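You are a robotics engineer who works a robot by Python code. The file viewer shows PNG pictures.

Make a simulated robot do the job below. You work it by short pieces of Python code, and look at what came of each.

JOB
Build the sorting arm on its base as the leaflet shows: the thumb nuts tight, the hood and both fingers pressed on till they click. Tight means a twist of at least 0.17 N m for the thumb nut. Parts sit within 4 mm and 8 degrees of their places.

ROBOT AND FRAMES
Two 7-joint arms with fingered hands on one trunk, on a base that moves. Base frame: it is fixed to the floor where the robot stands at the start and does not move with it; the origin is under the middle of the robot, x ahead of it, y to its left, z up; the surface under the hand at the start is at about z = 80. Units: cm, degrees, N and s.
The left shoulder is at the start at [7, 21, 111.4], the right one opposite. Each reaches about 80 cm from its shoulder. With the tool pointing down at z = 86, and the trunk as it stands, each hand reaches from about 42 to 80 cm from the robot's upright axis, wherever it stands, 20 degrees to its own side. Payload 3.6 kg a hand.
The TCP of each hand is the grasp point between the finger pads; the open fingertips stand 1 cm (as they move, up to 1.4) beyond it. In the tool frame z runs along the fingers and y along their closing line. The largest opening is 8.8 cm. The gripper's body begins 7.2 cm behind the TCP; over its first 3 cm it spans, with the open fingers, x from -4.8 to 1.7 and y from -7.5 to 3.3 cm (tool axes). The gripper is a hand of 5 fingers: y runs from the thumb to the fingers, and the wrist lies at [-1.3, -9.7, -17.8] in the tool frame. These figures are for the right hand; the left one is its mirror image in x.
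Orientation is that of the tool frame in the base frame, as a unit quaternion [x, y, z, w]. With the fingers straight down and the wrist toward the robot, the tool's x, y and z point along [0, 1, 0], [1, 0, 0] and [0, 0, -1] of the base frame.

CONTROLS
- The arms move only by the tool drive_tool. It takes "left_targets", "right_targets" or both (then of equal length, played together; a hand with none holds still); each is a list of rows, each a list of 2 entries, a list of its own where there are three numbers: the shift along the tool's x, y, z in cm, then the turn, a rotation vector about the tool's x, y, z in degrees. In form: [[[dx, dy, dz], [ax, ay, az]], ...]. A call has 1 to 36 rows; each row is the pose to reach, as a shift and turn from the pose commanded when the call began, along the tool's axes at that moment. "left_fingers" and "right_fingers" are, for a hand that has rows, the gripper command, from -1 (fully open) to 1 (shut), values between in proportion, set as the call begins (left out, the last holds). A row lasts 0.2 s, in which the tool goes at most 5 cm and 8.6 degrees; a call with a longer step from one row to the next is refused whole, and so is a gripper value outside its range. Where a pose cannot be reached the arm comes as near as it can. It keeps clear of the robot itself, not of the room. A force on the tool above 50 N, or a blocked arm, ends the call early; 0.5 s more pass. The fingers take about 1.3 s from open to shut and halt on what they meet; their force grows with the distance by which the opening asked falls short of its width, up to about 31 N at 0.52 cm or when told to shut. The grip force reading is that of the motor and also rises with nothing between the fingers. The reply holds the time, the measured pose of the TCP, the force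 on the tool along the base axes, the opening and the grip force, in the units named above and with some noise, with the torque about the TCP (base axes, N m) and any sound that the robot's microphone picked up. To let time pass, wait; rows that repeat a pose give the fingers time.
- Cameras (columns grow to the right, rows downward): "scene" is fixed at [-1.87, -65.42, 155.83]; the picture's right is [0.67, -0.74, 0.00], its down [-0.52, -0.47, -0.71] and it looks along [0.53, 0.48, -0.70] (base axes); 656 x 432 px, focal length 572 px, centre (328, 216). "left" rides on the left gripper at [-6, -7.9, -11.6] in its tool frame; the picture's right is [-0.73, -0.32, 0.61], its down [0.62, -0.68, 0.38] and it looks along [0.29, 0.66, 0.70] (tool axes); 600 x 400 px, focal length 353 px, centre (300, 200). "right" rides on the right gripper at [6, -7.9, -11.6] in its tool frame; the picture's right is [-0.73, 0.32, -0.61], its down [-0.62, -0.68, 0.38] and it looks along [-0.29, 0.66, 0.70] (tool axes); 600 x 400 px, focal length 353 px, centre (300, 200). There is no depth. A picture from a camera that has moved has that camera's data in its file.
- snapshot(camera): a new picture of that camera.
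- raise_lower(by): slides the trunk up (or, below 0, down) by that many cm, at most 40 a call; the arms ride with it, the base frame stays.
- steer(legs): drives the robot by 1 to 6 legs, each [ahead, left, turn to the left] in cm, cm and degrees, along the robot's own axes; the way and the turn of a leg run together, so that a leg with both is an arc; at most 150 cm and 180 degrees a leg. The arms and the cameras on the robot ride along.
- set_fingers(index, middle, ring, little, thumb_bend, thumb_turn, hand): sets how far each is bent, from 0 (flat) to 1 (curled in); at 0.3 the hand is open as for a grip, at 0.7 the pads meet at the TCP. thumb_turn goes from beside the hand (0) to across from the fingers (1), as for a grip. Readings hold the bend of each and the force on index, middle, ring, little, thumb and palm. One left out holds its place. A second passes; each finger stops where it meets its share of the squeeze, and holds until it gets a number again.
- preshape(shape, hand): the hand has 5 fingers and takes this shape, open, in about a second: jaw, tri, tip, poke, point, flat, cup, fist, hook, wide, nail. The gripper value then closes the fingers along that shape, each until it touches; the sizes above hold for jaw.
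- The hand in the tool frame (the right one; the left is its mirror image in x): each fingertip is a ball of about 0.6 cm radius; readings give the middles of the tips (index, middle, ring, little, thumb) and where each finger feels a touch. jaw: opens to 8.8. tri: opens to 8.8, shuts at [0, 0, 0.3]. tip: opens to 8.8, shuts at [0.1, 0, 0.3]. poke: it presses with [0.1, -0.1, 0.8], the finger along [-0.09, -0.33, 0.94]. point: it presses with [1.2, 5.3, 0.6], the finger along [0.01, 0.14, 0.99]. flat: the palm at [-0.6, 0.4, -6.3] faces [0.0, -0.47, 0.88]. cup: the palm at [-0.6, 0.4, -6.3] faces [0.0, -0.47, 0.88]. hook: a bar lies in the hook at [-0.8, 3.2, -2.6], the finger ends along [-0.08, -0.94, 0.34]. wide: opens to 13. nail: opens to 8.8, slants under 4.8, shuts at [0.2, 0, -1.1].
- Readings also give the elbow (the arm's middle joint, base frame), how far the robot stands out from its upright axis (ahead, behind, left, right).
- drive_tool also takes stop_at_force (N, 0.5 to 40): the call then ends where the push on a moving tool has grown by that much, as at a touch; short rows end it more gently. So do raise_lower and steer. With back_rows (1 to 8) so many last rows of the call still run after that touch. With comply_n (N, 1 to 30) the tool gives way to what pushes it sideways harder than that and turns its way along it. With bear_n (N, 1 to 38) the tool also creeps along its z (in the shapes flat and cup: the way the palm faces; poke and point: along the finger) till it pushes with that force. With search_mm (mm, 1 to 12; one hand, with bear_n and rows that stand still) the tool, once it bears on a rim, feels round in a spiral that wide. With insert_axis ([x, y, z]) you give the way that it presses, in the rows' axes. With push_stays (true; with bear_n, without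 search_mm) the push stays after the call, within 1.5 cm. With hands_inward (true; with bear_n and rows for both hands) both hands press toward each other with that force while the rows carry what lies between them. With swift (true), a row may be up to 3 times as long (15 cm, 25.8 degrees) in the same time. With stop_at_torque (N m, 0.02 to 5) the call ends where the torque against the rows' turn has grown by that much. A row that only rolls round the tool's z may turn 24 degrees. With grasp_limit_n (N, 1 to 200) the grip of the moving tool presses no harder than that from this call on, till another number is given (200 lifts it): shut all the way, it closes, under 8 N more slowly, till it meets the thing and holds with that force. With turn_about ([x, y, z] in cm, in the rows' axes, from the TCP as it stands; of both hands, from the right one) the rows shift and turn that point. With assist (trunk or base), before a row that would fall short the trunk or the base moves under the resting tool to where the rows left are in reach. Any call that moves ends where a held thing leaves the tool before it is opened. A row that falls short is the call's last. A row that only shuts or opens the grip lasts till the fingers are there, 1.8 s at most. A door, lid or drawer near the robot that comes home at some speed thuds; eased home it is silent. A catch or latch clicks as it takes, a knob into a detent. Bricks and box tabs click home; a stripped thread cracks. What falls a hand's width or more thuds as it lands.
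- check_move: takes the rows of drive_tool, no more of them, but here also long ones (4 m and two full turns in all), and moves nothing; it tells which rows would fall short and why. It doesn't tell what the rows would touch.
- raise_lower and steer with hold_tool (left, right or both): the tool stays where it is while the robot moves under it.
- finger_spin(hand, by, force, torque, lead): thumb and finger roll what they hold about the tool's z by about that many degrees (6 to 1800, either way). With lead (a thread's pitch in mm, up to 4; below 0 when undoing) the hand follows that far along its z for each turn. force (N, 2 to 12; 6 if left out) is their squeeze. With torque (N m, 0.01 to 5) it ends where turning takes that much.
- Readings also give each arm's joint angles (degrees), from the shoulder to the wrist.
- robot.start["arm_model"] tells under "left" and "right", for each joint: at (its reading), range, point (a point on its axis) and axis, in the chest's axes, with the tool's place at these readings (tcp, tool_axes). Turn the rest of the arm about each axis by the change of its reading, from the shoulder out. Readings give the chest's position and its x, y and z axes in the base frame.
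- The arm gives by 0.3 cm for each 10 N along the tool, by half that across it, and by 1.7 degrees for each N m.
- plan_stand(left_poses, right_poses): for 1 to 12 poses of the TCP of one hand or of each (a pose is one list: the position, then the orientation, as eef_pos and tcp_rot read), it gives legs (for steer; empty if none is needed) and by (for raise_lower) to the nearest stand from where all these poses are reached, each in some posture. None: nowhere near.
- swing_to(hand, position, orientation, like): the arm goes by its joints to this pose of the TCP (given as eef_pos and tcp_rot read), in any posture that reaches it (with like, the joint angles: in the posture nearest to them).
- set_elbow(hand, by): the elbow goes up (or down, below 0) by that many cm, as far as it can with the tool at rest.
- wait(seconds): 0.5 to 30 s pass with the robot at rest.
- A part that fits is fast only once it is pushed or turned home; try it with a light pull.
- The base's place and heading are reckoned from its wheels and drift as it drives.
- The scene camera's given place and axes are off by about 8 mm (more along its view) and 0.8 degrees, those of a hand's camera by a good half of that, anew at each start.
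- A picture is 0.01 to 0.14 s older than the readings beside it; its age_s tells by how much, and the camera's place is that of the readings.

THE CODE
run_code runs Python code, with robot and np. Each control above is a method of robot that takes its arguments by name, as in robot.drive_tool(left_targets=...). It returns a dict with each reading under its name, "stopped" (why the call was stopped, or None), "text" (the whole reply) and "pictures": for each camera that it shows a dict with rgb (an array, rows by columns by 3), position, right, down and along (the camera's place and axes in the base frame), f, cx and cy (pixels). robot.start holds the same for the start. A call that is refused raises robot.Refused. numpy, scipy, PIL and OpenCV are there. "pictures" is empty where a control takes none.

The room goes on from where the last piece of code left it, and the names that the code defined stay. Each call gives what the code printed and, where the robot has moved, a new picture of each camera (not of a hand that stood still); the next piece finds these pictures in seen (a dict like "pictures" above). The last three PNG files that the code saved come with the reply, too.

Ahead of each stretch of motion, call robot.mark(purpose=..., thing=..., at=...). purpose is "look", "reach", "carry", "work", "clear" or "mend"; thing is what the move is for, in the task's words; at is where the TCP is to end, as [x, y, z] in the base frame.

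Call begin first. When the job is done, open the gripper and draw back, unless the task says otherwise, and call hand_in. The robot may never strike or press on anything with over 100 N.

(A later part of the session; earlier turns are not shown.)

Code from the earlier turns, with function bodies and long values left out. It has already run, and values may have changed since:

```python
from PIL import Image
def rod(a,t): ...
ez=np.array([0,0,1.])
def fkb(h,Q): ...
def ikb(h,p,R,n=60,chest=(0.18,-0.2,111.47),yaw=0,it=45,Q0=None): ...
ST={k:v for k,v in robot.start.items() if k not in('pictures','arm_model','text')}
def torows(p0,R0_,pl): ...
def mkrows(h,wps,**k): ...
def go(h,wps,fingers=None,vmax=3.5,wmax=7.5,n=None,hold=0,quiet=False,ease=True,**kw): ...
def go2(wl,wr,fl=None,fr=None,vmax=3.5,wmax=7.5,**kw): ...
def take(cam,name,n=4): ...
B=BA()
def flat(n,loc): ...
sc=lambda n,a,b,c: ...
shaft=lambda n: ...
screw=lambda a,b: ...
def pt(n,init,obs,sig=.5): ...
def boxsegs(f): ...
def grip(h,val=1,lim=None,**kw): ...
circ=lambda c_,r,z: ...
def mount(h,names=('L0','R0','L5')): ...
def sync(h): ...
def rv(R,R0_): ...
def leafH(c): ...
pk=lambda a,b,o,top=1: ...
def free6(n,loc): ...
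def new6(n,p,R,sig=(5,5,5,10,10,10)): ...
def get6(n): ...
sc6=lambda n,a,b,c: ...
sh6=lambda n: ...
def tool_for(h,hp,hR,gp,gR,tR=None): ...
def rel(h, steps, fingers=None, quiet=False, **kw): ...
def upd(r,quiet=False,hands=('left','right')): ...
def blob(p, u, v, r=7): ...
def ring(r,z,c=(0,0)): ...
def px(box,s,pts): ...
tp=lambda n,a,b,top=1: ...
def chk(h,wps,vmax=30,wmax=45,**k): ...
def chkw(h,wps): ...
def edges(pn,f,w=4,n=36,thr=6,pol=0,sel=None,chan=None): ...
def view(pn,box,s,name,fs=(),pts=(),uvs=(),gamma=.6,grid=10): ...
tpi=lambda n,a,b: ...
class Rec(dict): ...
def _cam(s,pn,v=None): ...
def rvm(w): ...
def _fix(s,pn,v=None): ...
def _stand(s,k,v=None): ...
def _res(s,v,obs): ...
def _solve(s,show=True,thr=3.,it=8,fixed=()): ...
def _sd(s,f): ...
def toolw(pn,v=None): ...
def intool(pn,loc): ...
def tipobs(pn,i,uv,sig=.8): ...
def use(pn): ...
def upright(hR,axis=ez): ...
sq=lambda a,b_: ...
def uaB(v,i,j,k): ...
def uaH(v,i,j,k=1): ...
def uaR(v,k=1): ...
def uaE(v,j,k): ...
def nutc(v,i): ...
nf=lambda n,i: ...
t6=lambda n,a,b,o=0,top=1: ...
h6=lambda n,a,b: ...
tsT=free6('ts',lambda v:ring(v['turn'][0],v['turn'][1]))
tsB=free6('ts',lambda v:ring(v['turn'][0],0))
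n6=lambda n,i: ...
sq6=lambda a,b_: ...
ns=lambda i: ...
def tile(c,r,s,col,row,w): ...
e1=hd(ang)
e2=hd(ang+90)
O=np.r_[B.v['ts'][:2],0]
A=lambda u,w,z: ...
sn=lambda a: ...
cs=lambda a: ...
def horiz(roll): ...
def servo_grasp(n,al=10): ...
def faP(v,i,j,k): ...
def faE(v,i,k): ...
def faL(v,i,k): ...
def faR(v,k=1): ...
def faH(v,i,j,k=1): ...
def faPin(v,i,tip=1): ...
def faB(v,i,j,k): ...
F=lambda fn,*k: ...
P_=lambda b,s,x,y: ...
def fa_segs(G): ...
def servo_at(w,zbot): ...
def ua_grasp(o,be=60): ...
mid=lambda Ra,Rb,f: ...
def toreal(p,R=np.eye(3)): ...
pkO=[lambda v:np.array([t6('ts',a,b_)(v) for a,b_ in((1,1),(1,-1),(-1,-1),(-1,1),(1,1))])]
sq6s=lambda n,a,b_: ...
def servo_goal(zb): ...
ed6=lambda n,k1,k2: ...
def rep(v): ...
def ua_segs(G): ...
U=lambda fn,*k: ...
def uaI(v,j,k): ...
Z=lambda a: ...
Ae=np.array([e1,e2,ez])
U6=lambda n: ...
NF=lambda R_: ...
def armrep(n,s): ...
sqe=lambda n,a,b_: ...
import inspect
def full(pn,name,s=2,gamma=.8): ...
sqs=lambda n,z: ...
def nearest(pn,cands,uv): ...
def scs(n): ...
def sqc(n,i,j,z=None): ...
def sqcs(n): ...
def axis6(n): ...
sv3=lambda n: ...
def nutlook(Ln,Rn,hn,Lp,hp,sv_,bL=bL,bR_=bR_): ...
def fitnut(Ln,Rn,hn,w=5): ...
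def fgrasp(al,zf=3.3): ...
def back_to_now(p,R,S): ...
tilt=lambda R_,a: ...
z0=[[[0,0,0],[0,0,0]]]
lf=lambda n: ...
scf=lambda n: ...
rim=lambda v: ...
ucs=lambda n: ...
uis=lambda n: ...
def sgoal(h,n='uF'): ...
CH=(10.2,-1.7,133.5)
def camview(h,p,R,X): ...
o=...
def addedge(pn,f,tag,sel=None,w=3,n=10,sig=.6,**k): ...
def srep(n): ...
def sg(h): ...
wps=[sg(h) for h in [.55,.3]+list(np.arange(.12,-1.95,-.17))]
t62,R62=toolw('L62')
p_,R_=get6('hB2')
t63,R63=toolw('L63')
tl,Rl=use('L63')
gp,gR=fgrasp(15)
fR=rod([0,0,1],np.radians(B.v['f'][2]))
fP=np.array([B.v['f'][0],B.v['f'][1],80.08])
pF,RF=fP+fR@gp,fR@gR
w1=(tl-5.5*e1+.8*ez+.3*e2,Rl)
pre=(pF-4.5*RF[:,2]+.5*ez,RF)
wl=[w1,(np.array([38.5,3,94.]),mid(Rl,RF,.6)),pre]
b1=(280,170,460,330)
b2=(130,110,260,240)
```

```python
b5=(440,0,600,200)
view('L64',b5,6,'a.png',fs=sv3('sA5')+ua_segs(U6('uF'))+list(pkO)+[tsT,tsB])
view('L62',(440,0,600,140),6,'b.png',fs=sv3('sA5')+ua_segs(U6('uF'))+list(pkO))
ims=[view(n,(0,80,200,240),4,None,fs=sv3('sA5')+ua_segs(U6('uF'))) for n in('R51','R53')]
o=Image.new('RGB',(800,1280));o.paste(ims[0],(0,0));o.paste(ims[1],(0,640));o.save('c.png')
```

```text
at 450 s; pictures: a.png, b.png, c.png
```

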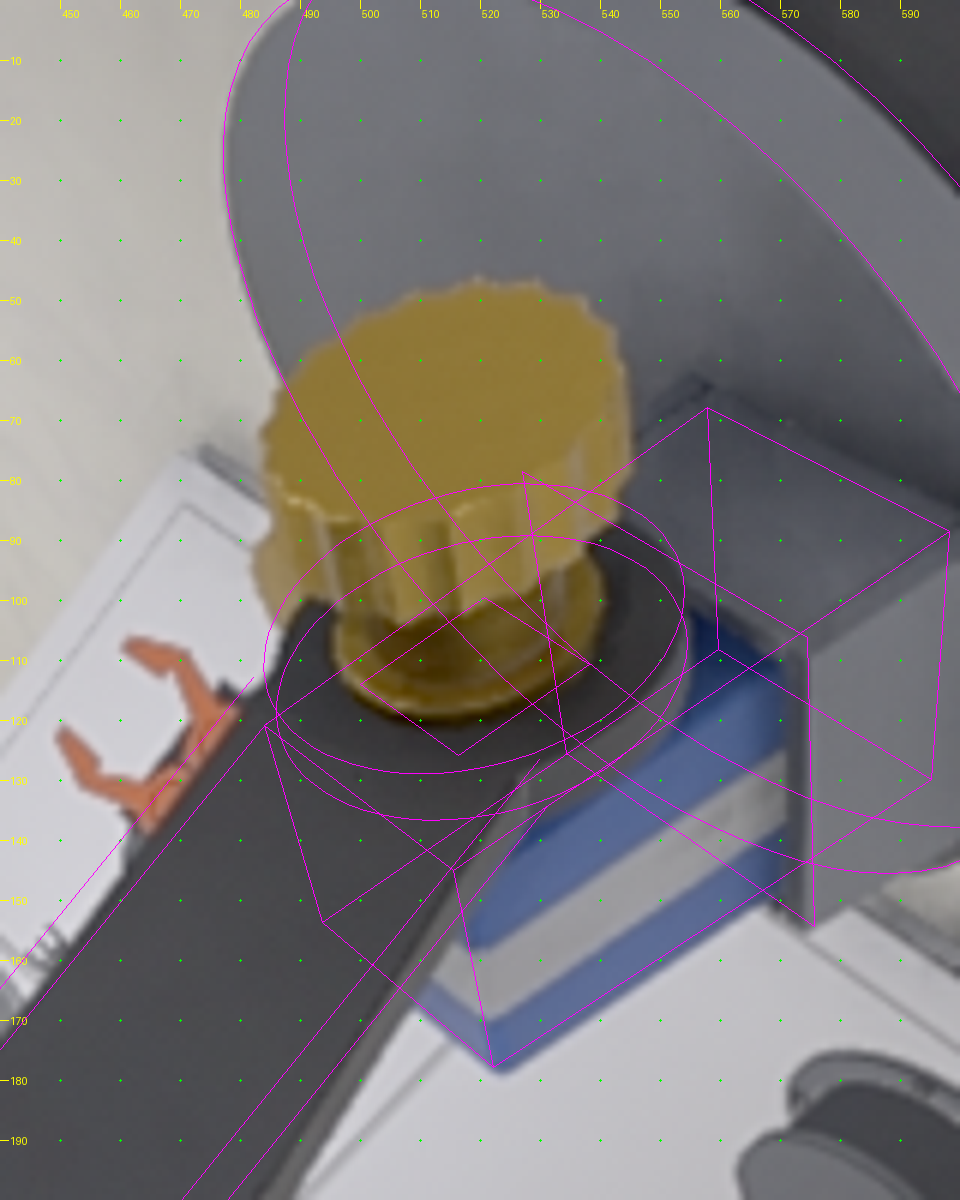

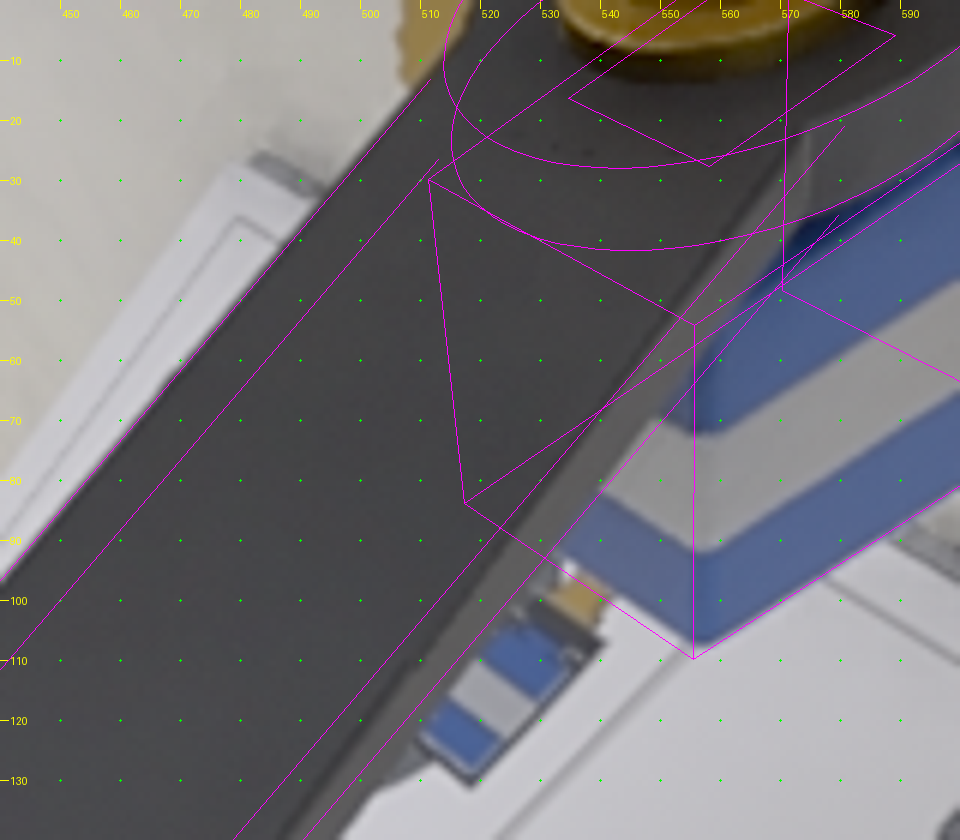

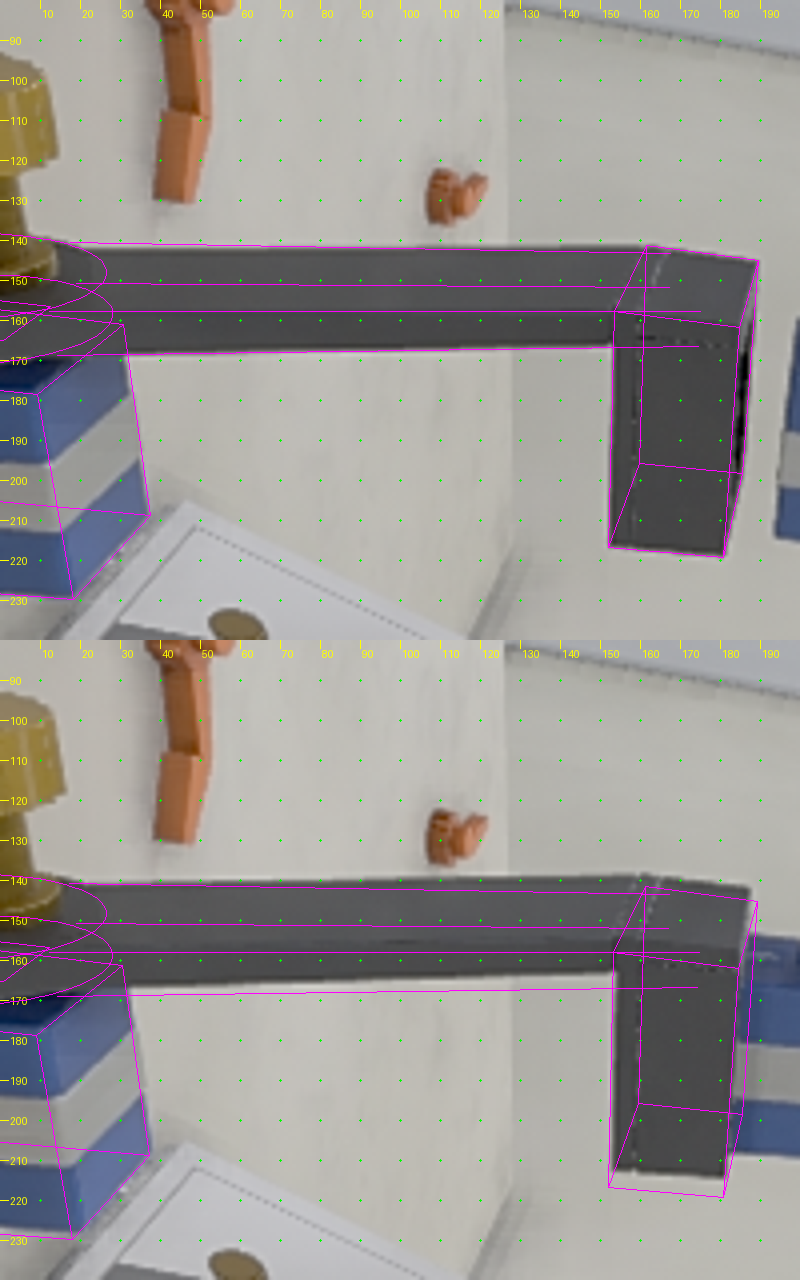

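```python
def tilted(n,a,piv):
    p,R=get6(n);D=rod(e1,np.radians(a));return piv+D@(p-piv),D@R
piv=A(0,4.4,85.1)
new6('uF2',*tilted('uF',-2.3,piv),sig=(.15,.15,.15,1.5,1.5,1.5))
new6('sB2',*sgoal(-1.58,'uF2'),sig=(.3,.3,.3,3,3,3))
for q in [(654,526),(872,872),(1057,1010),(1258,875),(852,375)]:
    uv=P_(b1,7,*q);B.add('L64',nearest('L64',ucs('uF2'),uv),uv,.6,'uF2')
for q in [(461,256),(410,838),(186,822),(187,352)]:
    uv=P_(b2,8,*q);B.add('R53',nearest('R53',ucs('uF2'),uv),uv,.6,'uF2')
for q in [(418,815),(560,1078)]:
    uv=P_(b1,7,*q);B.add('L64',nearest('L64',scs('sB2'),uv),uv,.6,'sB2')
for q in [(735,808),(761,379)]:
    uv=P_(b2,8,*q);B.add('R53',nearest('R53',scs('sB2'),uv),uv,.6,'sB2')
for q in [(520,925),(645,840)]:
    uv=P_(b1,7,*q);B.add('L64',nearest('L64',sqcs('sB2'),uv),uv,.8,'sB2')
for q in [(588,274),(718,290)]:
    uv=P_(b2,8,*q);B.add('R53',nearest('R53',sqcs('sB2'),uv),uv,.6,'sB2')
B.add('R53',sh6('sB2'),P_(b2,8,665,188),.6,'sB2');B.add('L64',sh6('sB2'),P_(b1,7,478,765),.9,'sB2')
B.add('L64',tsT,px(b5,6,[(224,150),(240,270),(280,380),(250,45)]),.6,'ts')
B.par('p_R53',B.v['p_R51'],np.array([.04,.04,.04,.05,.05,.05]))
B.solve(show=['uF2','sB2'])
print('servo in arm',get6('uF2')[1].T@(get6('sB2')[0]-sgoal(0,'uF2')[0]),Ae@rv(get6('sB2')[1],sgoal(0,'uF2')[1]))
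print('abs rot',Ae@rv(get6('sB2')[1],np.stack([ez,e2,-e1],1)),'stud',Ae@(sh6('sB2')(B.v)-O))
view('L64',b1,7,'a.png',fs=sv3('sB2')+ua_segs(U6('uF2'))+[sqs('sB2',1.14)],pts=[sh6('sB2')])
view('R53',b2,8,'b.png',fs=sv3('sB2')+ua_segs(U6('uF2'))+[sqs('sB2',1.14)],pts=[sh6('sB2')])
```

```text
nearest 4 1.8
  nearest 6 3.2
  nearest 7 0.9
  nearest 3 0.6
  nearest 0 1.4
  nearest 6 0.7
  nearest 5 0.7
  nearest 1 0.7
  nearest 0 1.7
  nearest 3 2.9
  nearest 1 2.1
  nearest 2 1.1
  nearest 1 1.1
  nearest 0 2.8
  nearest 2 3.7
  nearest 2 0.3
  nearest 0 0.4
uF2 [48.76 -7.16 88.36 -0.23 -0.1  -0.96] +- [0.07 0.09 0.05 0.39 0.3  0.43]
sB2 [53.46 -4.23 98.93 -0.55 -0.33  0.03] +- [0.06 0.09 0.05 0.73 0.55 0.87]
rms 0.71 [('S3', 'ua', [2.2, -1.5]), ('R0', 'ua', [3.4, -2.2]), ('S9', 'f', [-2.4, -1.3]), ('L36', 'ts', [2.4, 1.1]), ('R25', 'ua', [1.0, -2.3]), ('L40', 'hU', [3.5, 0.3]), ('L40', 'hU', [3.1, 0.9])]
servo in arm [-1.52 -0.07  0.03] [-0.29 -0.27  0.99]
abs rot [-3.5  -0.56 -1.25] stud [-4.11  6.98 99.94]
at 450 s; pictures: a.png, b.png
```

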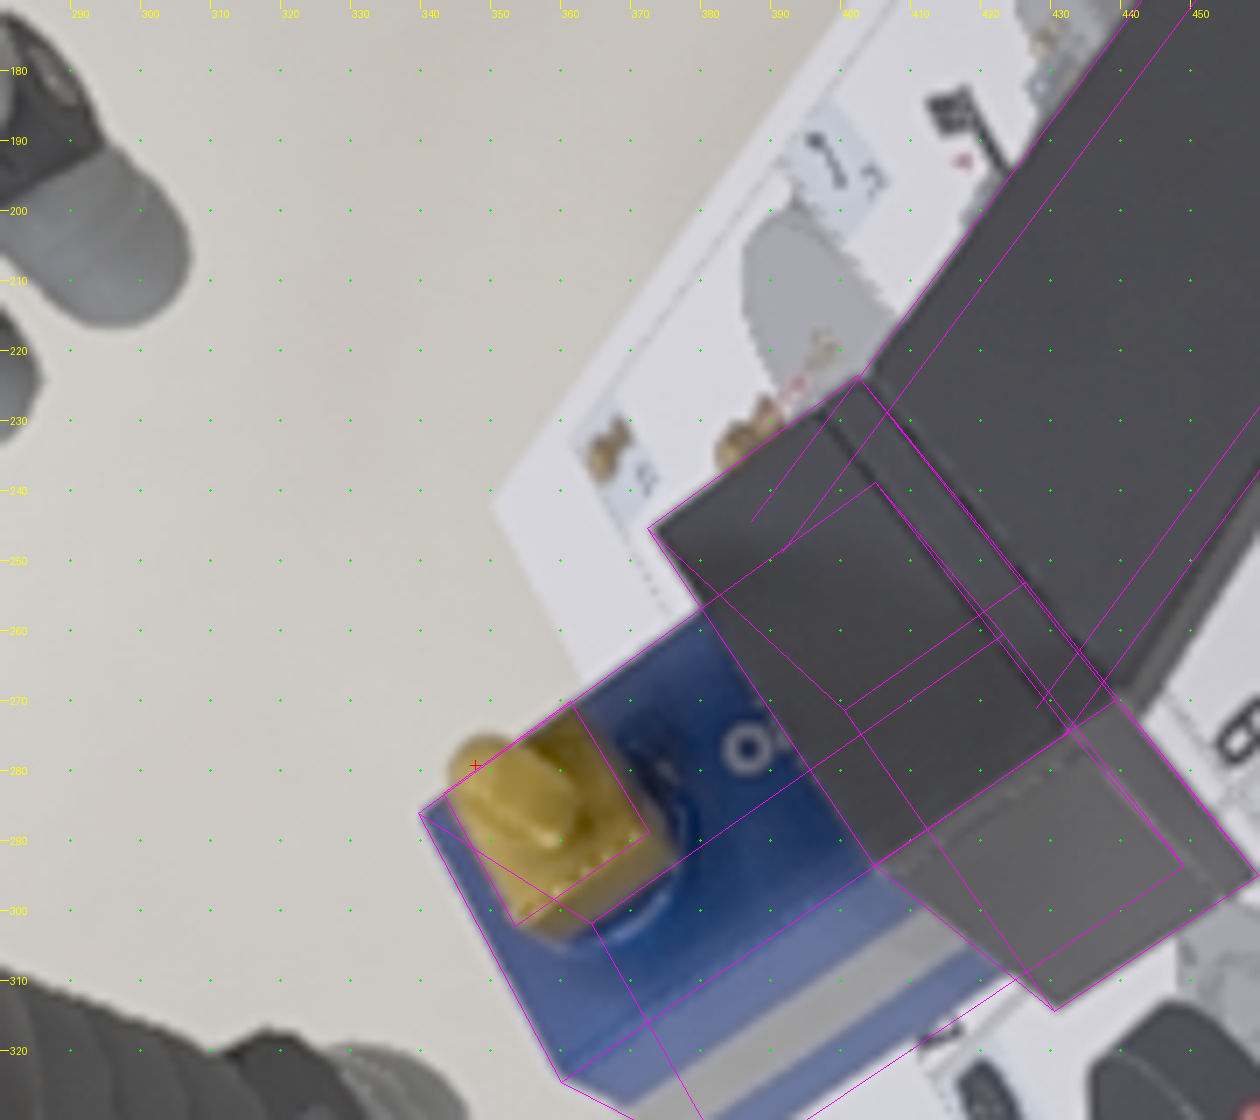

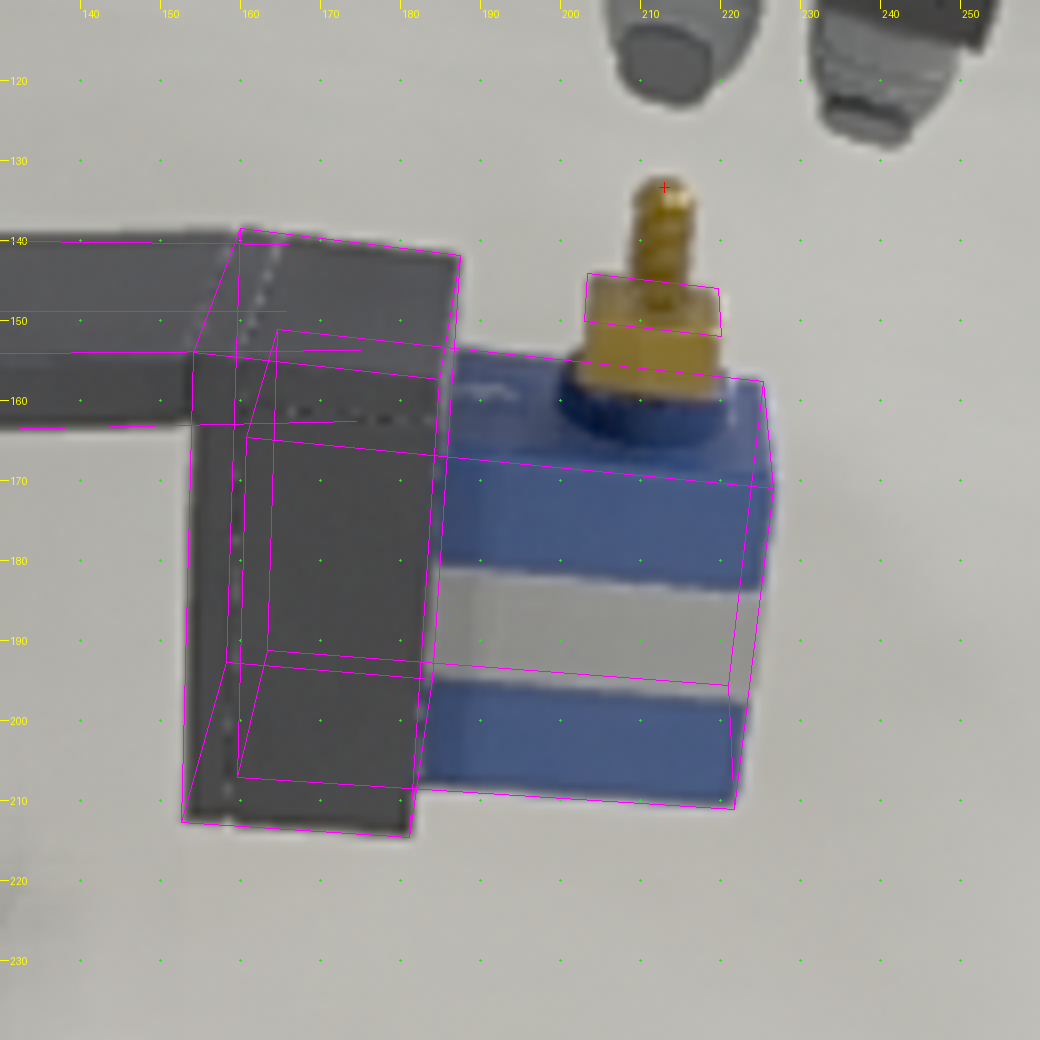

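```python
tl,Rl=use('L64');tr,Rr=use('R53')
W15=(A(-12.5,-6.5,97),rod(ez,np.radians(10))@horiz(40))
print(camview('right',*W15,sh6('sB2')(B.v)))
wr=[(A(-8.5,-7,99.5),mid(Rr,W15[1],.55)),W15]
wl=[(np.array([38.5,3,94.]),mid(Rl,RF,.6)),pre]
chk('right',wr,vmax=3,wmax=8);chk('left',wl,vmax=3,wmax=8)
robot.mark(purpose='reach',thing='forearm',at=pre[0].tolist())
go2(wl,wr,fl=-.45,vmax=3,wmax=6)
take('left','L65');take('right','R54')
b1=(240,130,520,400)
view('L65',b1,4.5,'a.png',fs=fa_segs(F))
```

```text
(array([212., 151.]), np.float64(28.0), array([ 26.32, -18.27,  87.33]))
check right 5 right hand would fall short: row 4, 5 (row 4: the arm would meet the robot's body; short by 1.7 cm and 6.0 degrees; another posture of the arm reaches the last pose; with assist the robot looks for a place from which the rows are in reach)
check left 8 every row is in reach
t 453.0 ["right hand out of reach, approached as far as the arm can: row 6 (row 6: the arm would meet the robot's body; short by 0.6 cm and 2.0 degrees)"] 
  left [37.84, 4.22, 91.2] F [0.2, -0.1, 0.1] T [-0.01, 0.01, -0.02] w 6.15 ff [0.0, 0.1, 0.1, 0.0, 0.0, 0.0] q [-41, 21, -24, 113, -44, 17, -42]
  right [40.79, -16.5, 98.96] F [0.3, -0.4, -0.1] T [0.0, 0.02, -0.01] w 1.92 ff [7.5, 0.1, 0.0, 0.0, 7.5, 0.1] q [-40, -9, 18, 113, 117, -69, -172]
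at 453 s; pictures: scene, right, left, a.png
```

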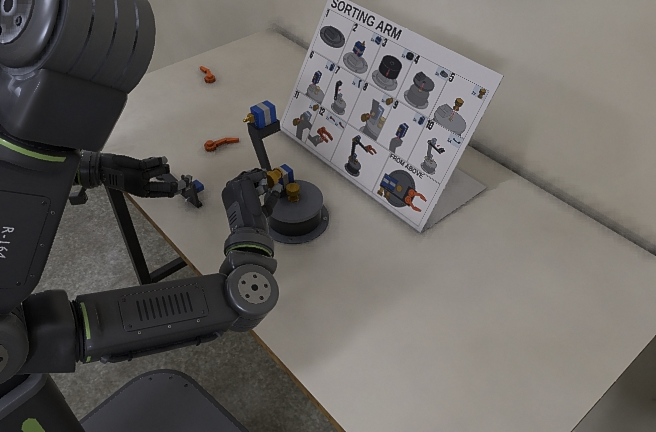

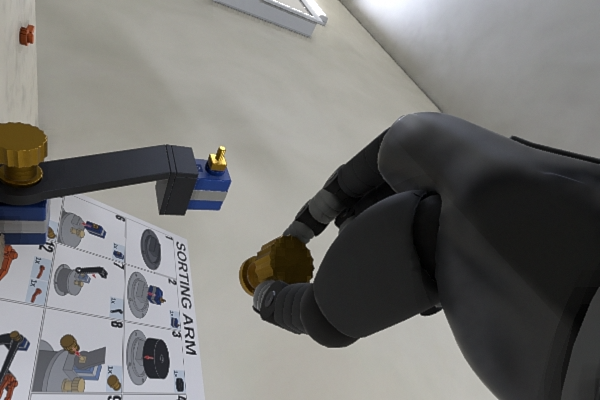

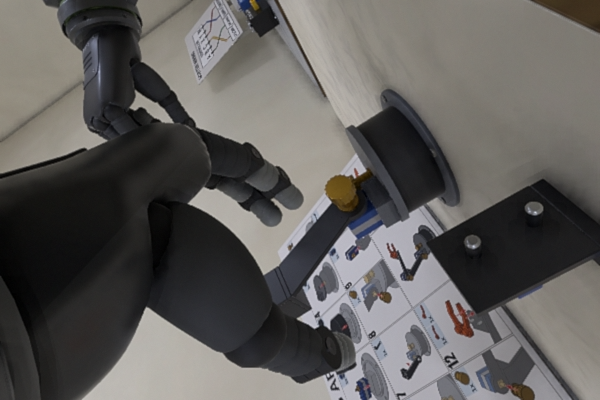

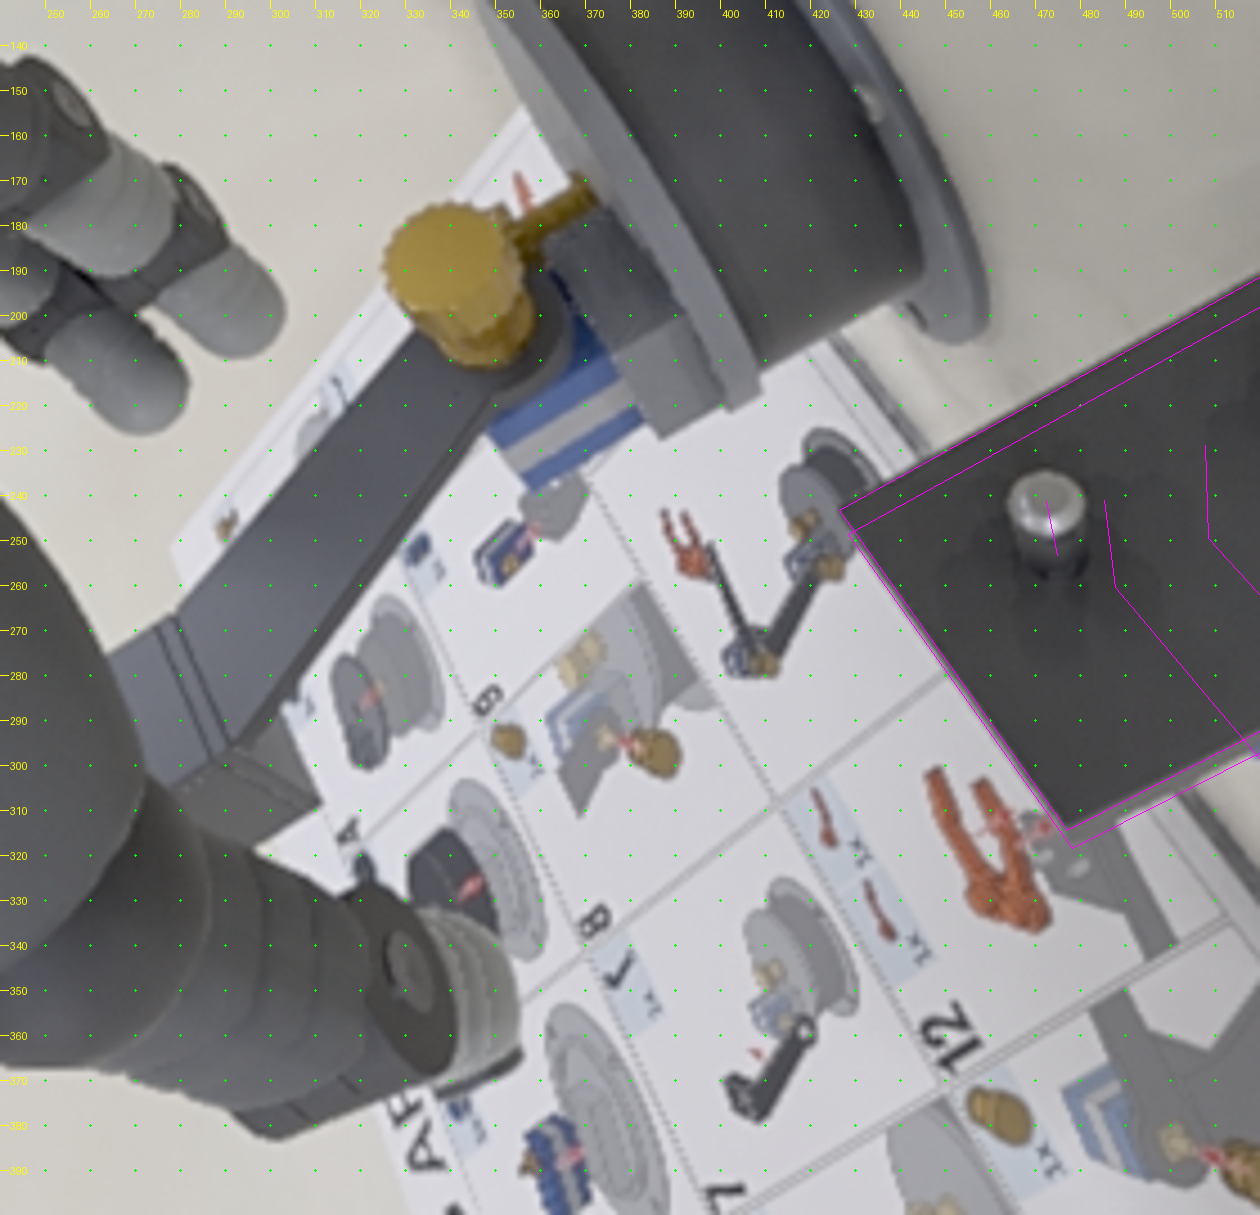

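```python
print(ST['right_elbow'],ST['left_elbow'])
for r_ in (0,20,40):
    o=ikb('right',A(-6.3,6.9,100),horiz(r_),chest=CH,n=120)
    seen_=[]
    for m,q,pts in o:
        if all(np.abs(q-s).max()>45 for s in seen_): seen_.append(q);print(r_,round(m),q.round().astype(int).tolist(),'elbow',pts[3].round())
tr,Rr=use('R54')
for r_ in (0,15,30):
    chk('right',[(A(-11,0,100),mid(Rr,horiz(r_),.6)),(A(-11.5,6.9,100),horiz(r_)),(A(-6,6.9,100),horiz(r_)),(A(-6,6.9,100),horiz(r_+35))],vmax=3,wmax=8)
```

```text
[-0.21, -18.73, 108.29] [0.17, 29.45, 109.89]
0 26 [-36, 3, -26, 118, 130, -8, 128] elbow [  1. -23. 107.]
0 26 [-31, 12, -33, 118, 44, 7, -142] elbow [  3. -27. 106.]
0 26 [-30, 14, -35, 118, -124, -9, 28] elbow [  4. -28. 106.]
0 26 [12, 37, -84, 118, -80, -54, 9] elbow [ 23. -39. 108.]
0 26 [-34, 8, -30, 118, -2, 5, -98] elbow [  2. -25. 107.]
0 26 [-36, 4, -26, 118, -49, 7, -53] elbow [  1. -23. 107.]
0 5 [28, 36, -102, 118, 106, 67, -167] elbow [ 29. -38. 110.]
20 34 [-4, 31, -66, 110, 70, 46, -136] elbow [ 16. -36. 106.]
20 34 [-18, 24, -49, 110, -128, -33, 55] elbow [ 10. -33. 105.]
20 34 [-27, 15, -37, 110, 24, 25, -104] elbow [  5. -29. 106.]
20 25 [-35, 2, -25, 110, -21, 24, -65] elbow [  2. -22. 107.]
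20 18 [-38, -5, -19, 110, 140, -28, 130] elbow [  1. -19. 108.]
40 38 [-22, 15, -42, 102, 26, 43, -88] elbow [  8. -28. 105.]
40 29 [-11, 24, -58, 102, -132, -52, 76] elbow [ 13. -33. 105.]
40 12 [-36, -11, -15, 102, 149, -45, 136] elbow [  2. -16. 108.]
check right 12 right hand would fall short: row 1, 2, 3, 4, 5, 6, 7, 8, 9, 10, 11, 12 (row 1: the arm would meet the robot's body; short by 2.4 cm and 8.0 degrees; another posture of the arm reaches the last pose; with assist the robot looks for a place from which the rows are in reach)
check right 11 right hand would fall short: row 1, 2, 3, 4, 5, 6, 7, 8, 9, 10, 11 (row 1: the arm would meet the robot's body; short by 2.9 cm and 6.0 degrees; another posture of the arm reaches the last pose; with assist the robot looks for a place from which the rows are in reach)
check right 11 right hand would fall short: row 1, 2, 3, 4, 5, 6, 7, 8, 9, 10, 11 (row 1: the arm would meet the robot's body; short by 2.9 cm and 5.0 degrees; another posture of the arm reaches the last pose; with assist the robot looks for a place from which the rows are in reach)
at 453 s; pictures: scene
```

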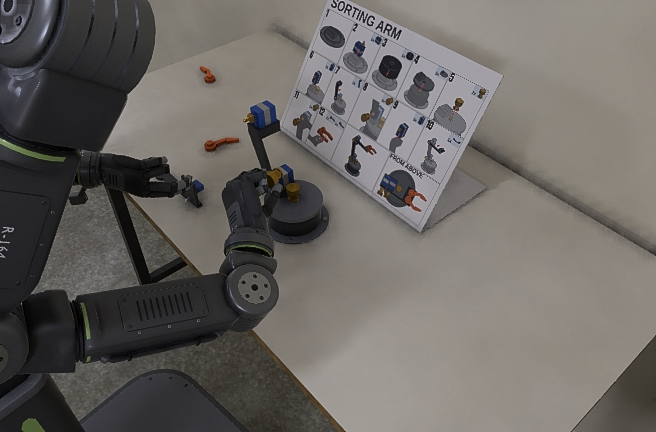

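```python
q0=np.array(ST['right_joint angles'])
def simswing(h,q0,q1,n=9):
    Q=q0+(q1-q0)*np.linspace(0,1,n)[:,None];P,Rt,pts,axs=fkb(h,Q);return P+CH,Rt,pts+np.array(CH)
for tgt,Rt_ in [((-12.5,-5,98),horiz(15)),((-12.5,-5,98),horiz(0)),((-13,-3,98),rod(ez,np.radians(-10))@horiz(20)),((-12,0,99),horiz(20))]:
    o=ikb('right',A(*tgt),Rt_,chest=CH,n=200)
    o=[x for x in o if x[1][5]>0 and x[0]>10 and x[2][3][1]<-27]
    o.sort(key=lambda x:np.abs(x[1]-q0).max())
    for m,q,pts in o[:2]:
        P,Rt,_=simswing('right',q0,q)
        print(tgt,round(m),q.round().astype(int).tolist(),'elbow',pts[3].round());print('   ',[(Ae@(p+2.6*R[:,2]-O)).round().astype(int).tolist() for p,R in zip(P,Rt)])
```

```text
(-12.5, -5, 98) 21 [-45, 29, -25, 115, 15, 37, -91] elbow [ -1. -36. 112.]
    [[-7, -6, 99], [-6, -5, 93], [-7, -6, 88], [-7, -8, 85], [-6, -10, 85], [-6, -11, 86], [-6, -11, 89], [-7, -8, 93], [-10, -5, 98]]
(-12.5, -5, 98) 21 [-45, 29, -25, 115, 16, 37, -92] elbow [ -0. -37. 112.]
    [[-7, -6, 99], [-6, -5, 93], [-7, -6, 88], [-7, -8, 85], [-6, -10, 85], [-6, -11, 86], [-6, -11, 89], [-7, -8, 93], [-10, -5, 98]]
(-12.5, -5, 98) 21 [-45, 35, -28, 121, 33, 27, -118] elbow [  0. -39. 113.]
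    [[-7, -6, 99], [-6, -5, 94], [-6, -5, 90], [-6, -6, 88], [-6, -7, 87], [-6, -8, 88], [-6, -8, 91], [-8, -7, 94], [-10, -5, 98]]
(-12.5, -5, 98) 22 [-44, 36, -29, 121, 35, 27, -121] elbow [  1. -39. 113.]
    [[-7, -6, 99], [-6, -5, 94], [-6, -5, 91], [-6, -6, 88], [-6, -7, 88], [-6, -8, 89], [-6, -7, 91], [-8, -7, 94], [-10, -5, 98]]
(-13, -3, 98) 18 [-48, 13, -23, 112, 8, 40, -90] elbow [ -3. -29. 111.]
    [[-7, -6, 99], [-7, -5, 92], [-7, -6, 87], [-8, -8, 84], [-8, -10, 83], [-7, -11, 85], [-7, -10, 88], [-8, -7, 93], [-10, -3, 98]]
(-13, -3, 98) 18 [-48, 13, -23, 112, 9, 40, -90] elbow [ -3. -29. 111.]
    [[-7, -6, 99], [-7, -5, 92], [-7, -6, 87], [-8, -8, 84], [-8, -10, 83], [-7, -11, 85], [-7, -10, 88], [-8, -7, 93], [-10, -3, 98]]
(-12, 0, 99) 25 [-41, 22, -30, 114, 13, 34, -91] elbow [ -0. -33. 110.]
    [[-7, -6, 99], [-6, -4, 93], [-6, -5, 88], [-6, -6, 86], [-6, -7, 85], [-5, -7, 87], [-5, -6, 90], [-6, -3, 94], [-9, 0, 99]]
(-12, 0, 99) 28 [-38, 26, -34, 114, 23, 36, -99] elbow [  1. -35. 110.]
    [[-7, -6, 99], [-6, -4, 93], [-6, -4, 89], [-5, -4, 87], [-5, -5, 86], [-5, -5, 87], [-5, -5, 90], [-6, -3, 94], [-9, 0, 99]]
at 453 s; pictures: none, as the robot has not moved
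```

```python
tr,Rr=use('R54');print(Ae@(tr-O),Ae@Rr)
tail=lambda r_:[(A(-11.5,6.9,100),horiz(r_)),(A(-6,6.9,100),horiz(r_)),(A(-6,6.9,100),horiz(r_+35))]
for via,Rv in [((-9,-6,101),rod(ez,np.radians(14))@horiz(5)),((-9,-5,101),rod(ez,np.radians(5))@horiz(-10)),((-9,-5,102),rod(ez,np.radians(10))@rod(e2,np.radians(12))@horiz(0)),((-9.5,-5,100),horiz(-5))]:
    for r_ in (0,15):
        print(via,r_,end=' ');chk('right',[(A(*via),Rv),(A(-12.5,0,99.5),horiz(r_))]+tail(r_),vmax=3,wmax=8)
```

```text
[-9.25 -6.93 98.98] [[-0.28 -0.2   0.94]
 [ 0.49  0.81  0.31]
 [-0.83  0.55 -0.13]]
(-9, -6, 101) 0 check right 15 right hand would fall short: row 1, 2, 3, 4, 5, 6, 7, 8, 9, 10, 11, 12, 13, 14, 15 (row 1: the arm would meet the robot's body; short by 0.6 cm and 7.0 degrees; another posture of the arm reaches the last pose; with assist the robot looks for a place from which the rows are in reach)
(-9, -6, 101) 15 check right 15 right hand would fall short: row 1, 2, 3, 4, 5, 6, 7, 8, 9, 10, 11, 12, 13, 14, 15 (row 1: the arm would meet the robot's body; short by 0.6 cm and 7.0 degrees; another posture of the arm reaches the last pose; with assist the robot looks for a place from which the rows are in reach)
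(-9, -5, 101) 0 check right 17 right hand would fall short: row 1, 2, 3, 4, 5, 6, 7, 8, 9, 10, 11, 12, 13, 14, 15, 16, 17 (row 1: the arm would meet the robot's body; short by 0.5 cm and 7.0 degrees; another posture of the arm reaches the last pose; with assist the robot looks for a place from which the rows are in reach)
(-9, -5, 101) 15 check right 18 right hand would fall short: row 1, 2, 3, 4, 5, 6, 7, 8, 9, 10, 11, 12, 13, 14, 15, 16, 17, 18 (row 1: the arm would meet the robot's body; short by 0.5 cm and 7.0 degrees; another posture of the arm reaches the last pose; with assist the robot looks for a place from which the rows are in reach)
(-9, -5, 102) 0 check right 15 right hand would fall short: row 5, 6, 7, 8, 9, 10, 11, 12 (row 5: joint 7 at its end (1 is at the shoulder); short by 1.5 cm and 4.0 degrees; another posture of the arm reaches the last pose; with assist the robot looks for a place from which the rows are in reach)
(-9, -5, 102) 15 check right 16 right hand would fall short: row 5, 6, 7, 8, 9, 10, 11, 12, 13, 14, 15, 16 (row 5: joint 7 at its end (1 is at the shoulder); short by 0.9 cm and 3.0 degrees; another posture of the arm reaches the last pose; with assist the robot looks for a place from which the rows are in reach)
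(-9.5, -5, 100) 0 check right 16 right hand would fall short: row 1, 2, 3, 4, 5, 6, 7, 8, 9, 10, 11, 12, 13, 14, 15, 16 (row 1: the arm would meet the robot's body; short by 0.4 cm and 7.0 degrees; another posture of the arm reaches the last pose; with assist the robot looks for a place from which the rows are in reach)
(-9.5, -5, 100) 15 check right 17 right hand would fall short: row 1, 2, 3, 4, 5, 6, 7, 8, 9, 10, 11, 12, 13, 14, 15, 16, 17 (row 1: the arm would meet the robot's body; short by 0.4 cm and 7.0 degrees; another posture of the arm reaches the last pose; with assist the robot looks for a place from which the rows are in reach)
at 453 s; pictures: scene
```

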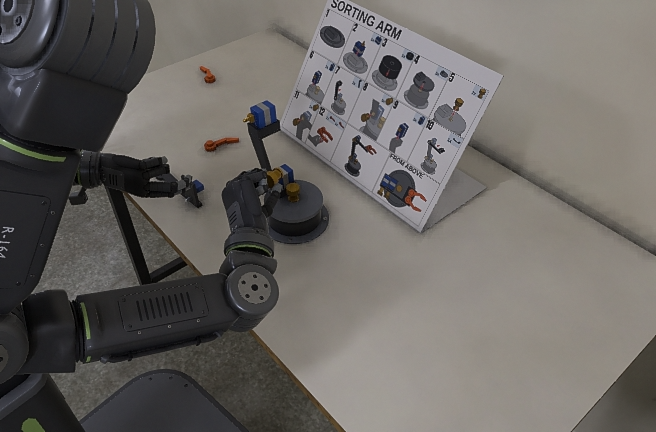

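```python
from scipy.optimize import least_squares
def flip_path(h,q0,q1,pa,pb,n=12,bump=np.zeros(3)):
    out=[];qs=[];q=q0.copy()
    for f in np.linspace(0,1,n+1)[1:]:
        qn=q0+(q1-q0)*f;pt=pa+(pb-pa)*f+bump*np.sin(np.pi*f)
        def res(x):
            qq=np.r_[x,qn[4:]];P,Rt,_,_=fkb(h,qq[None]);return np.r_[P[0]+CH-pt,.02*(x-qn[:4])]
        x=least_squares(res,qn[:4]).x;q=np.r_[x,qn[4:]];P,Rt,pts,_=fkb(h,q[None]);out.append((pt,Rt[0]));qs.append((q.round().astype(int).tolist(),(pts[0,3]+CH).round().tolist()))
    return out,qs
cands=[]
for tgt,r_ in [((-12.5,0,99.5),10),((-12.5,0,99.5),20),((-12.5,-2,99),10)]:
    o=ikb('right',A(*tgt),horiz(r_),chest=CH,n=200)
    o=[x for x in o if x[1][5]>0 and x[0]>15 and 35<x[1][4]<65]
    m,q1,pts=o[0]
    wp,qs=flip_path('right',q0,q1,tr,A(*tgt));wp[-1]=(A(*tgt),horiz(r_))
    print(tgt,r_,round(m),qs[::2],[ (Ae@R[:,2]).round(2).tolist() for p,R in wp[::3]])
    chk('right',wp+tail(r_),vmax=3,wmax=8);cands.append(wp)
```

```text
(-12.5, 0, 99.5) 10 24 [([-43, -3, 13, 119, 112, -59, -170], [-2.0, -21.0, 109.0]), ([-48, 8, 4, 128, 104, -40, -165], [-4.0, -27.0, 111.0]), ([-50, 19, -7, 132, 95, -21, -159], [-3.0, -32.0, 113.0]), ([-47, 30, -19, 133, 86, -2, -154], [-1.0, -37.0, 113.0]), ([-38, 41, -36, 131, 78, 18, -149], [4.0, -42.0, 113.0]), ([-25, 45, -54, 124, 69, 37, -144], [9.0, -42.0, 112.0])] [[0.93, 0.3, -0.22], [0.91, 0.2, -0.35], [0.94, 0.1, -0.32], [0.99, 0.07, -0.15]]
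check right 16 right hand would fall short: row 5, 6, 7, 8, 9, 10, 11, 12, 13, 14, 15, 16 (row 5: joint 7 at its end (1 is at the shoulder); short by 0.6 cm and 3.0 degrees; another posture of the arm reaches the last pose; with assist the robot looks for a place from which the rows are in reach)
(-12.5, 0, 99.5) 20 28 [([-44, -3, 13, 120, 112, -59, -169], [-2.0, -21.0, 109.0]), ([-49, 8, 3, 129, 102, -39, -161], [-4.0, -27.0, 111.0]), ([-50, 18, -8, 133, 92, -18, -154], [-4.0, -32.0, 113.0]), ([-47, 30, -21, 133, 82, 2, -146], [-1.0, -37.0, 113.0]), ([-37, 41, -38, 129, 73, 22, -139], [4.0, -41.0, 113.0]), ([-24, 44, -56, 121, 63, 42, -131], [9.0, -42.0, 111.0])] [[0.93, 0.3, -0.23], [0.91, 0.18, -0.39], [0.93, 0.06, -0.36], [0.98, 0.04, -0.18]]
check right 16 right hand would fall short: row 5, 6, 7, 8, 9, 10, 11, 12, 13, 14, 15, 16 (row 5: joint 7 at its end (1 is at the shoulder); short by 0.8 cm and 5.0 degrees; another posture of the arm reaches the last pose; with assist the robot looks for a place from which the rows are in reach)
(-12.5, -2, 99) 10 25 [([-44, -3, 13, 119, 112, -59, -170], [-2.0, -22.0, 109.0]), ([-49, 9, 4, 128, 103, -39, -164], [-4.0, -27.0, 111.0]), ([-50, 20, -6, 133, 95, -20, -158], [-3.0, -33.0, 113.0]), ([-48, 33, -19, 133, 86, 0, -152], [-1.0, -38.0, 114.0]), ([-37, 46, -36, 131, 77, 20, -147], [5.0, -43.0, 114.0]), ([-24, 49, -55, 124, 68, 40, -141], [9.0, -44.0, 113.0])] [[0.93, 0.3, -0.22], [0.91, 0.19, -0.36], [0.94, 0.08, -0.33], [0.99, 0.07, -0.15]]
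check right 17 right hand would fall short: row 6, 7, 8, 9, 10, 11, 12, 13, 14, 15, 16, 17 (row 6: joint 7 at its end (1 is at the shoulder); short by 1.1 cm and 9.0 degrees; another posture of the arm reaches the last pose; with assist the robot looks for a place from which the rows are in reach)
at 453 s; pictures: scene
```

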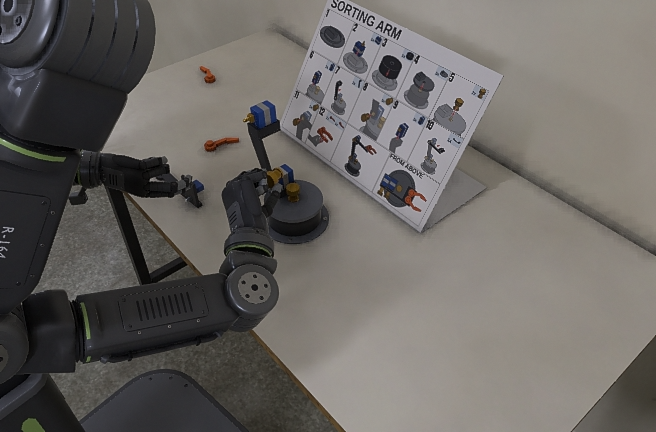

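```python
def ok(h,wps,vmax=3,wmax=8):
    s=robot.check_move(**{h+'_targets':mkrows(h,wps,vmax=vmax,wmax=wmax,ease=False)})['text'].split('\n')[0];return s
import time;t0=time.time()
for psi in (-15,0,15):
  for th in (15,28,40):
    for r_ in (25,45):
        Rv=rod(ez,np.radians(psi))@rod(e2,np.radians(th))@horiz(r_)
        s=ok('right',[(A(-9.5,-3,99),Rv),(A(-12.5,0,99.5),horiz(15))]+tail(15))
        print(psi,th,r_,s[:18] if 'every' in s else s[s.find('('):][:70])
print(time.time()-t0)
```

```text
-15 15 25 (row 1: the arm would meet the robot's body; short by 0.9 cm and 7.0 d
-15 15 45 (row 1: the arm would meet the robot's body; short by 0.8 cm and 7.0 d
-15 28 25 (row 1: the arm would meet the robot's body; short by 0.7 cm and 7.0 d
-15 28 45 (row 1: the arm would meet the robot's body; short by 0.7 cm and 7.0 d
-15 40 25 every row is in re
-15 40 45 (row 1: the arm would meet the robot's body; short by 0.3 cm and 4.0 d
0 15 25 (row 1: the arm would meet the robot's body; short by 1.4 cm and 7.0 d
0 15 45 (row 1: the arm would meet the robot's body; short by 1.2 cm and 7.0 d
0 28 25 (row 5: the arm would meet the robot's body; short by 0.7 cm and 5.0 d
0 28 45 (row 1: the arm would meet the robot's body; short by 0.9 cm and 7.0 d
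0 40 25 every row is in re
0 40 45 every row is in re
15 15 25 (row 2: the arm would meet the robot's body; short by 1.2 cm and 4.0 d
15 15 45 (row 1: the arm would meet the robot's body; short by 1.9 cm and 7.0 d
15 28 25 (row 5: joint 7 at its end (1 is at the shoulder); short by 0.4 cm and
15 28 45 (row 6: the arm would meet the robot's body; short by 0.9 cm and 8.0 d
15 40 25 (row 8: the arm would meet the robot's body; short by 0.4 cm and 4.0 d
15 40 45 (row 8: the arm would meet the robot's body; short by 0.4 cm and 5.0 d
7.49154257774353
at 453 s; pictures: scene
```

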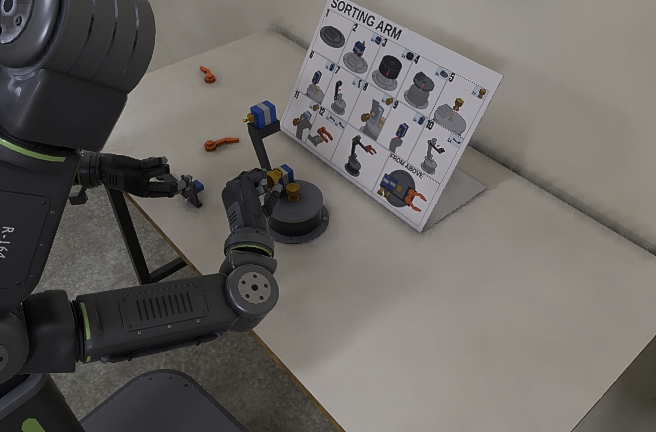

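```python
tl,Rl=use('L65')
wr=[(A(-9.5,-3,99),rod(e2,np.radians(40))@horiz(25)),(A(-12.5,0,99.5),horiz(15))]
wl=[pre]
n=14
rows_r=mkrows('right',wr,n=n,vmax=3,wmax=8);rows_l=mkrows('left',wl,n=n)
s=robot.check_move(right_targets=rows_r,left_targets=rows_l)['text'].split('\n')[0];print(s)
if 'every' in s:
    robot.mark(purpose='reach',thing='forearm',at=pre[0].tolist())
    upd(robot.drive_tool(right_targets=rows_r,left_targets=rows_l))
    take('left','L66');take('right','R55');print(ST['right_elbow'])
    b1=(280,170,500,400);b0=(410,160,600,330)
    view('L66',b1,5.5,'a.png',fs=fa_segs(F));view('L65',b0,6,'b.png',fs=fa_segs(F))
```

```text
every row is in reach
t 456.2 [] 
  left [36.59, 6.59, 85.1] F [0.4, 0.3, 0.9] T [0.01, 0.0, 0.05] w 6.15 ff [0.1, 0.0, 0.0, 0.0, 0.0, 0.0] q [-41, 16, -18, 100, -42, 27, -47]
  right [38.48, -9.1, 99.52] F [0.2, -0.1, -0.1] T [0.0, -0.02, -0.01] w 1.91 ff [7.1, 0.1, 0.0, 0.0, 7.1, 0.0] q [-36, 31, -40, 118, 36, 35, -116]
[2.39, -36.94, 110.11]
at 456 s; pictures: scene, right, left, a.png, b.png
```

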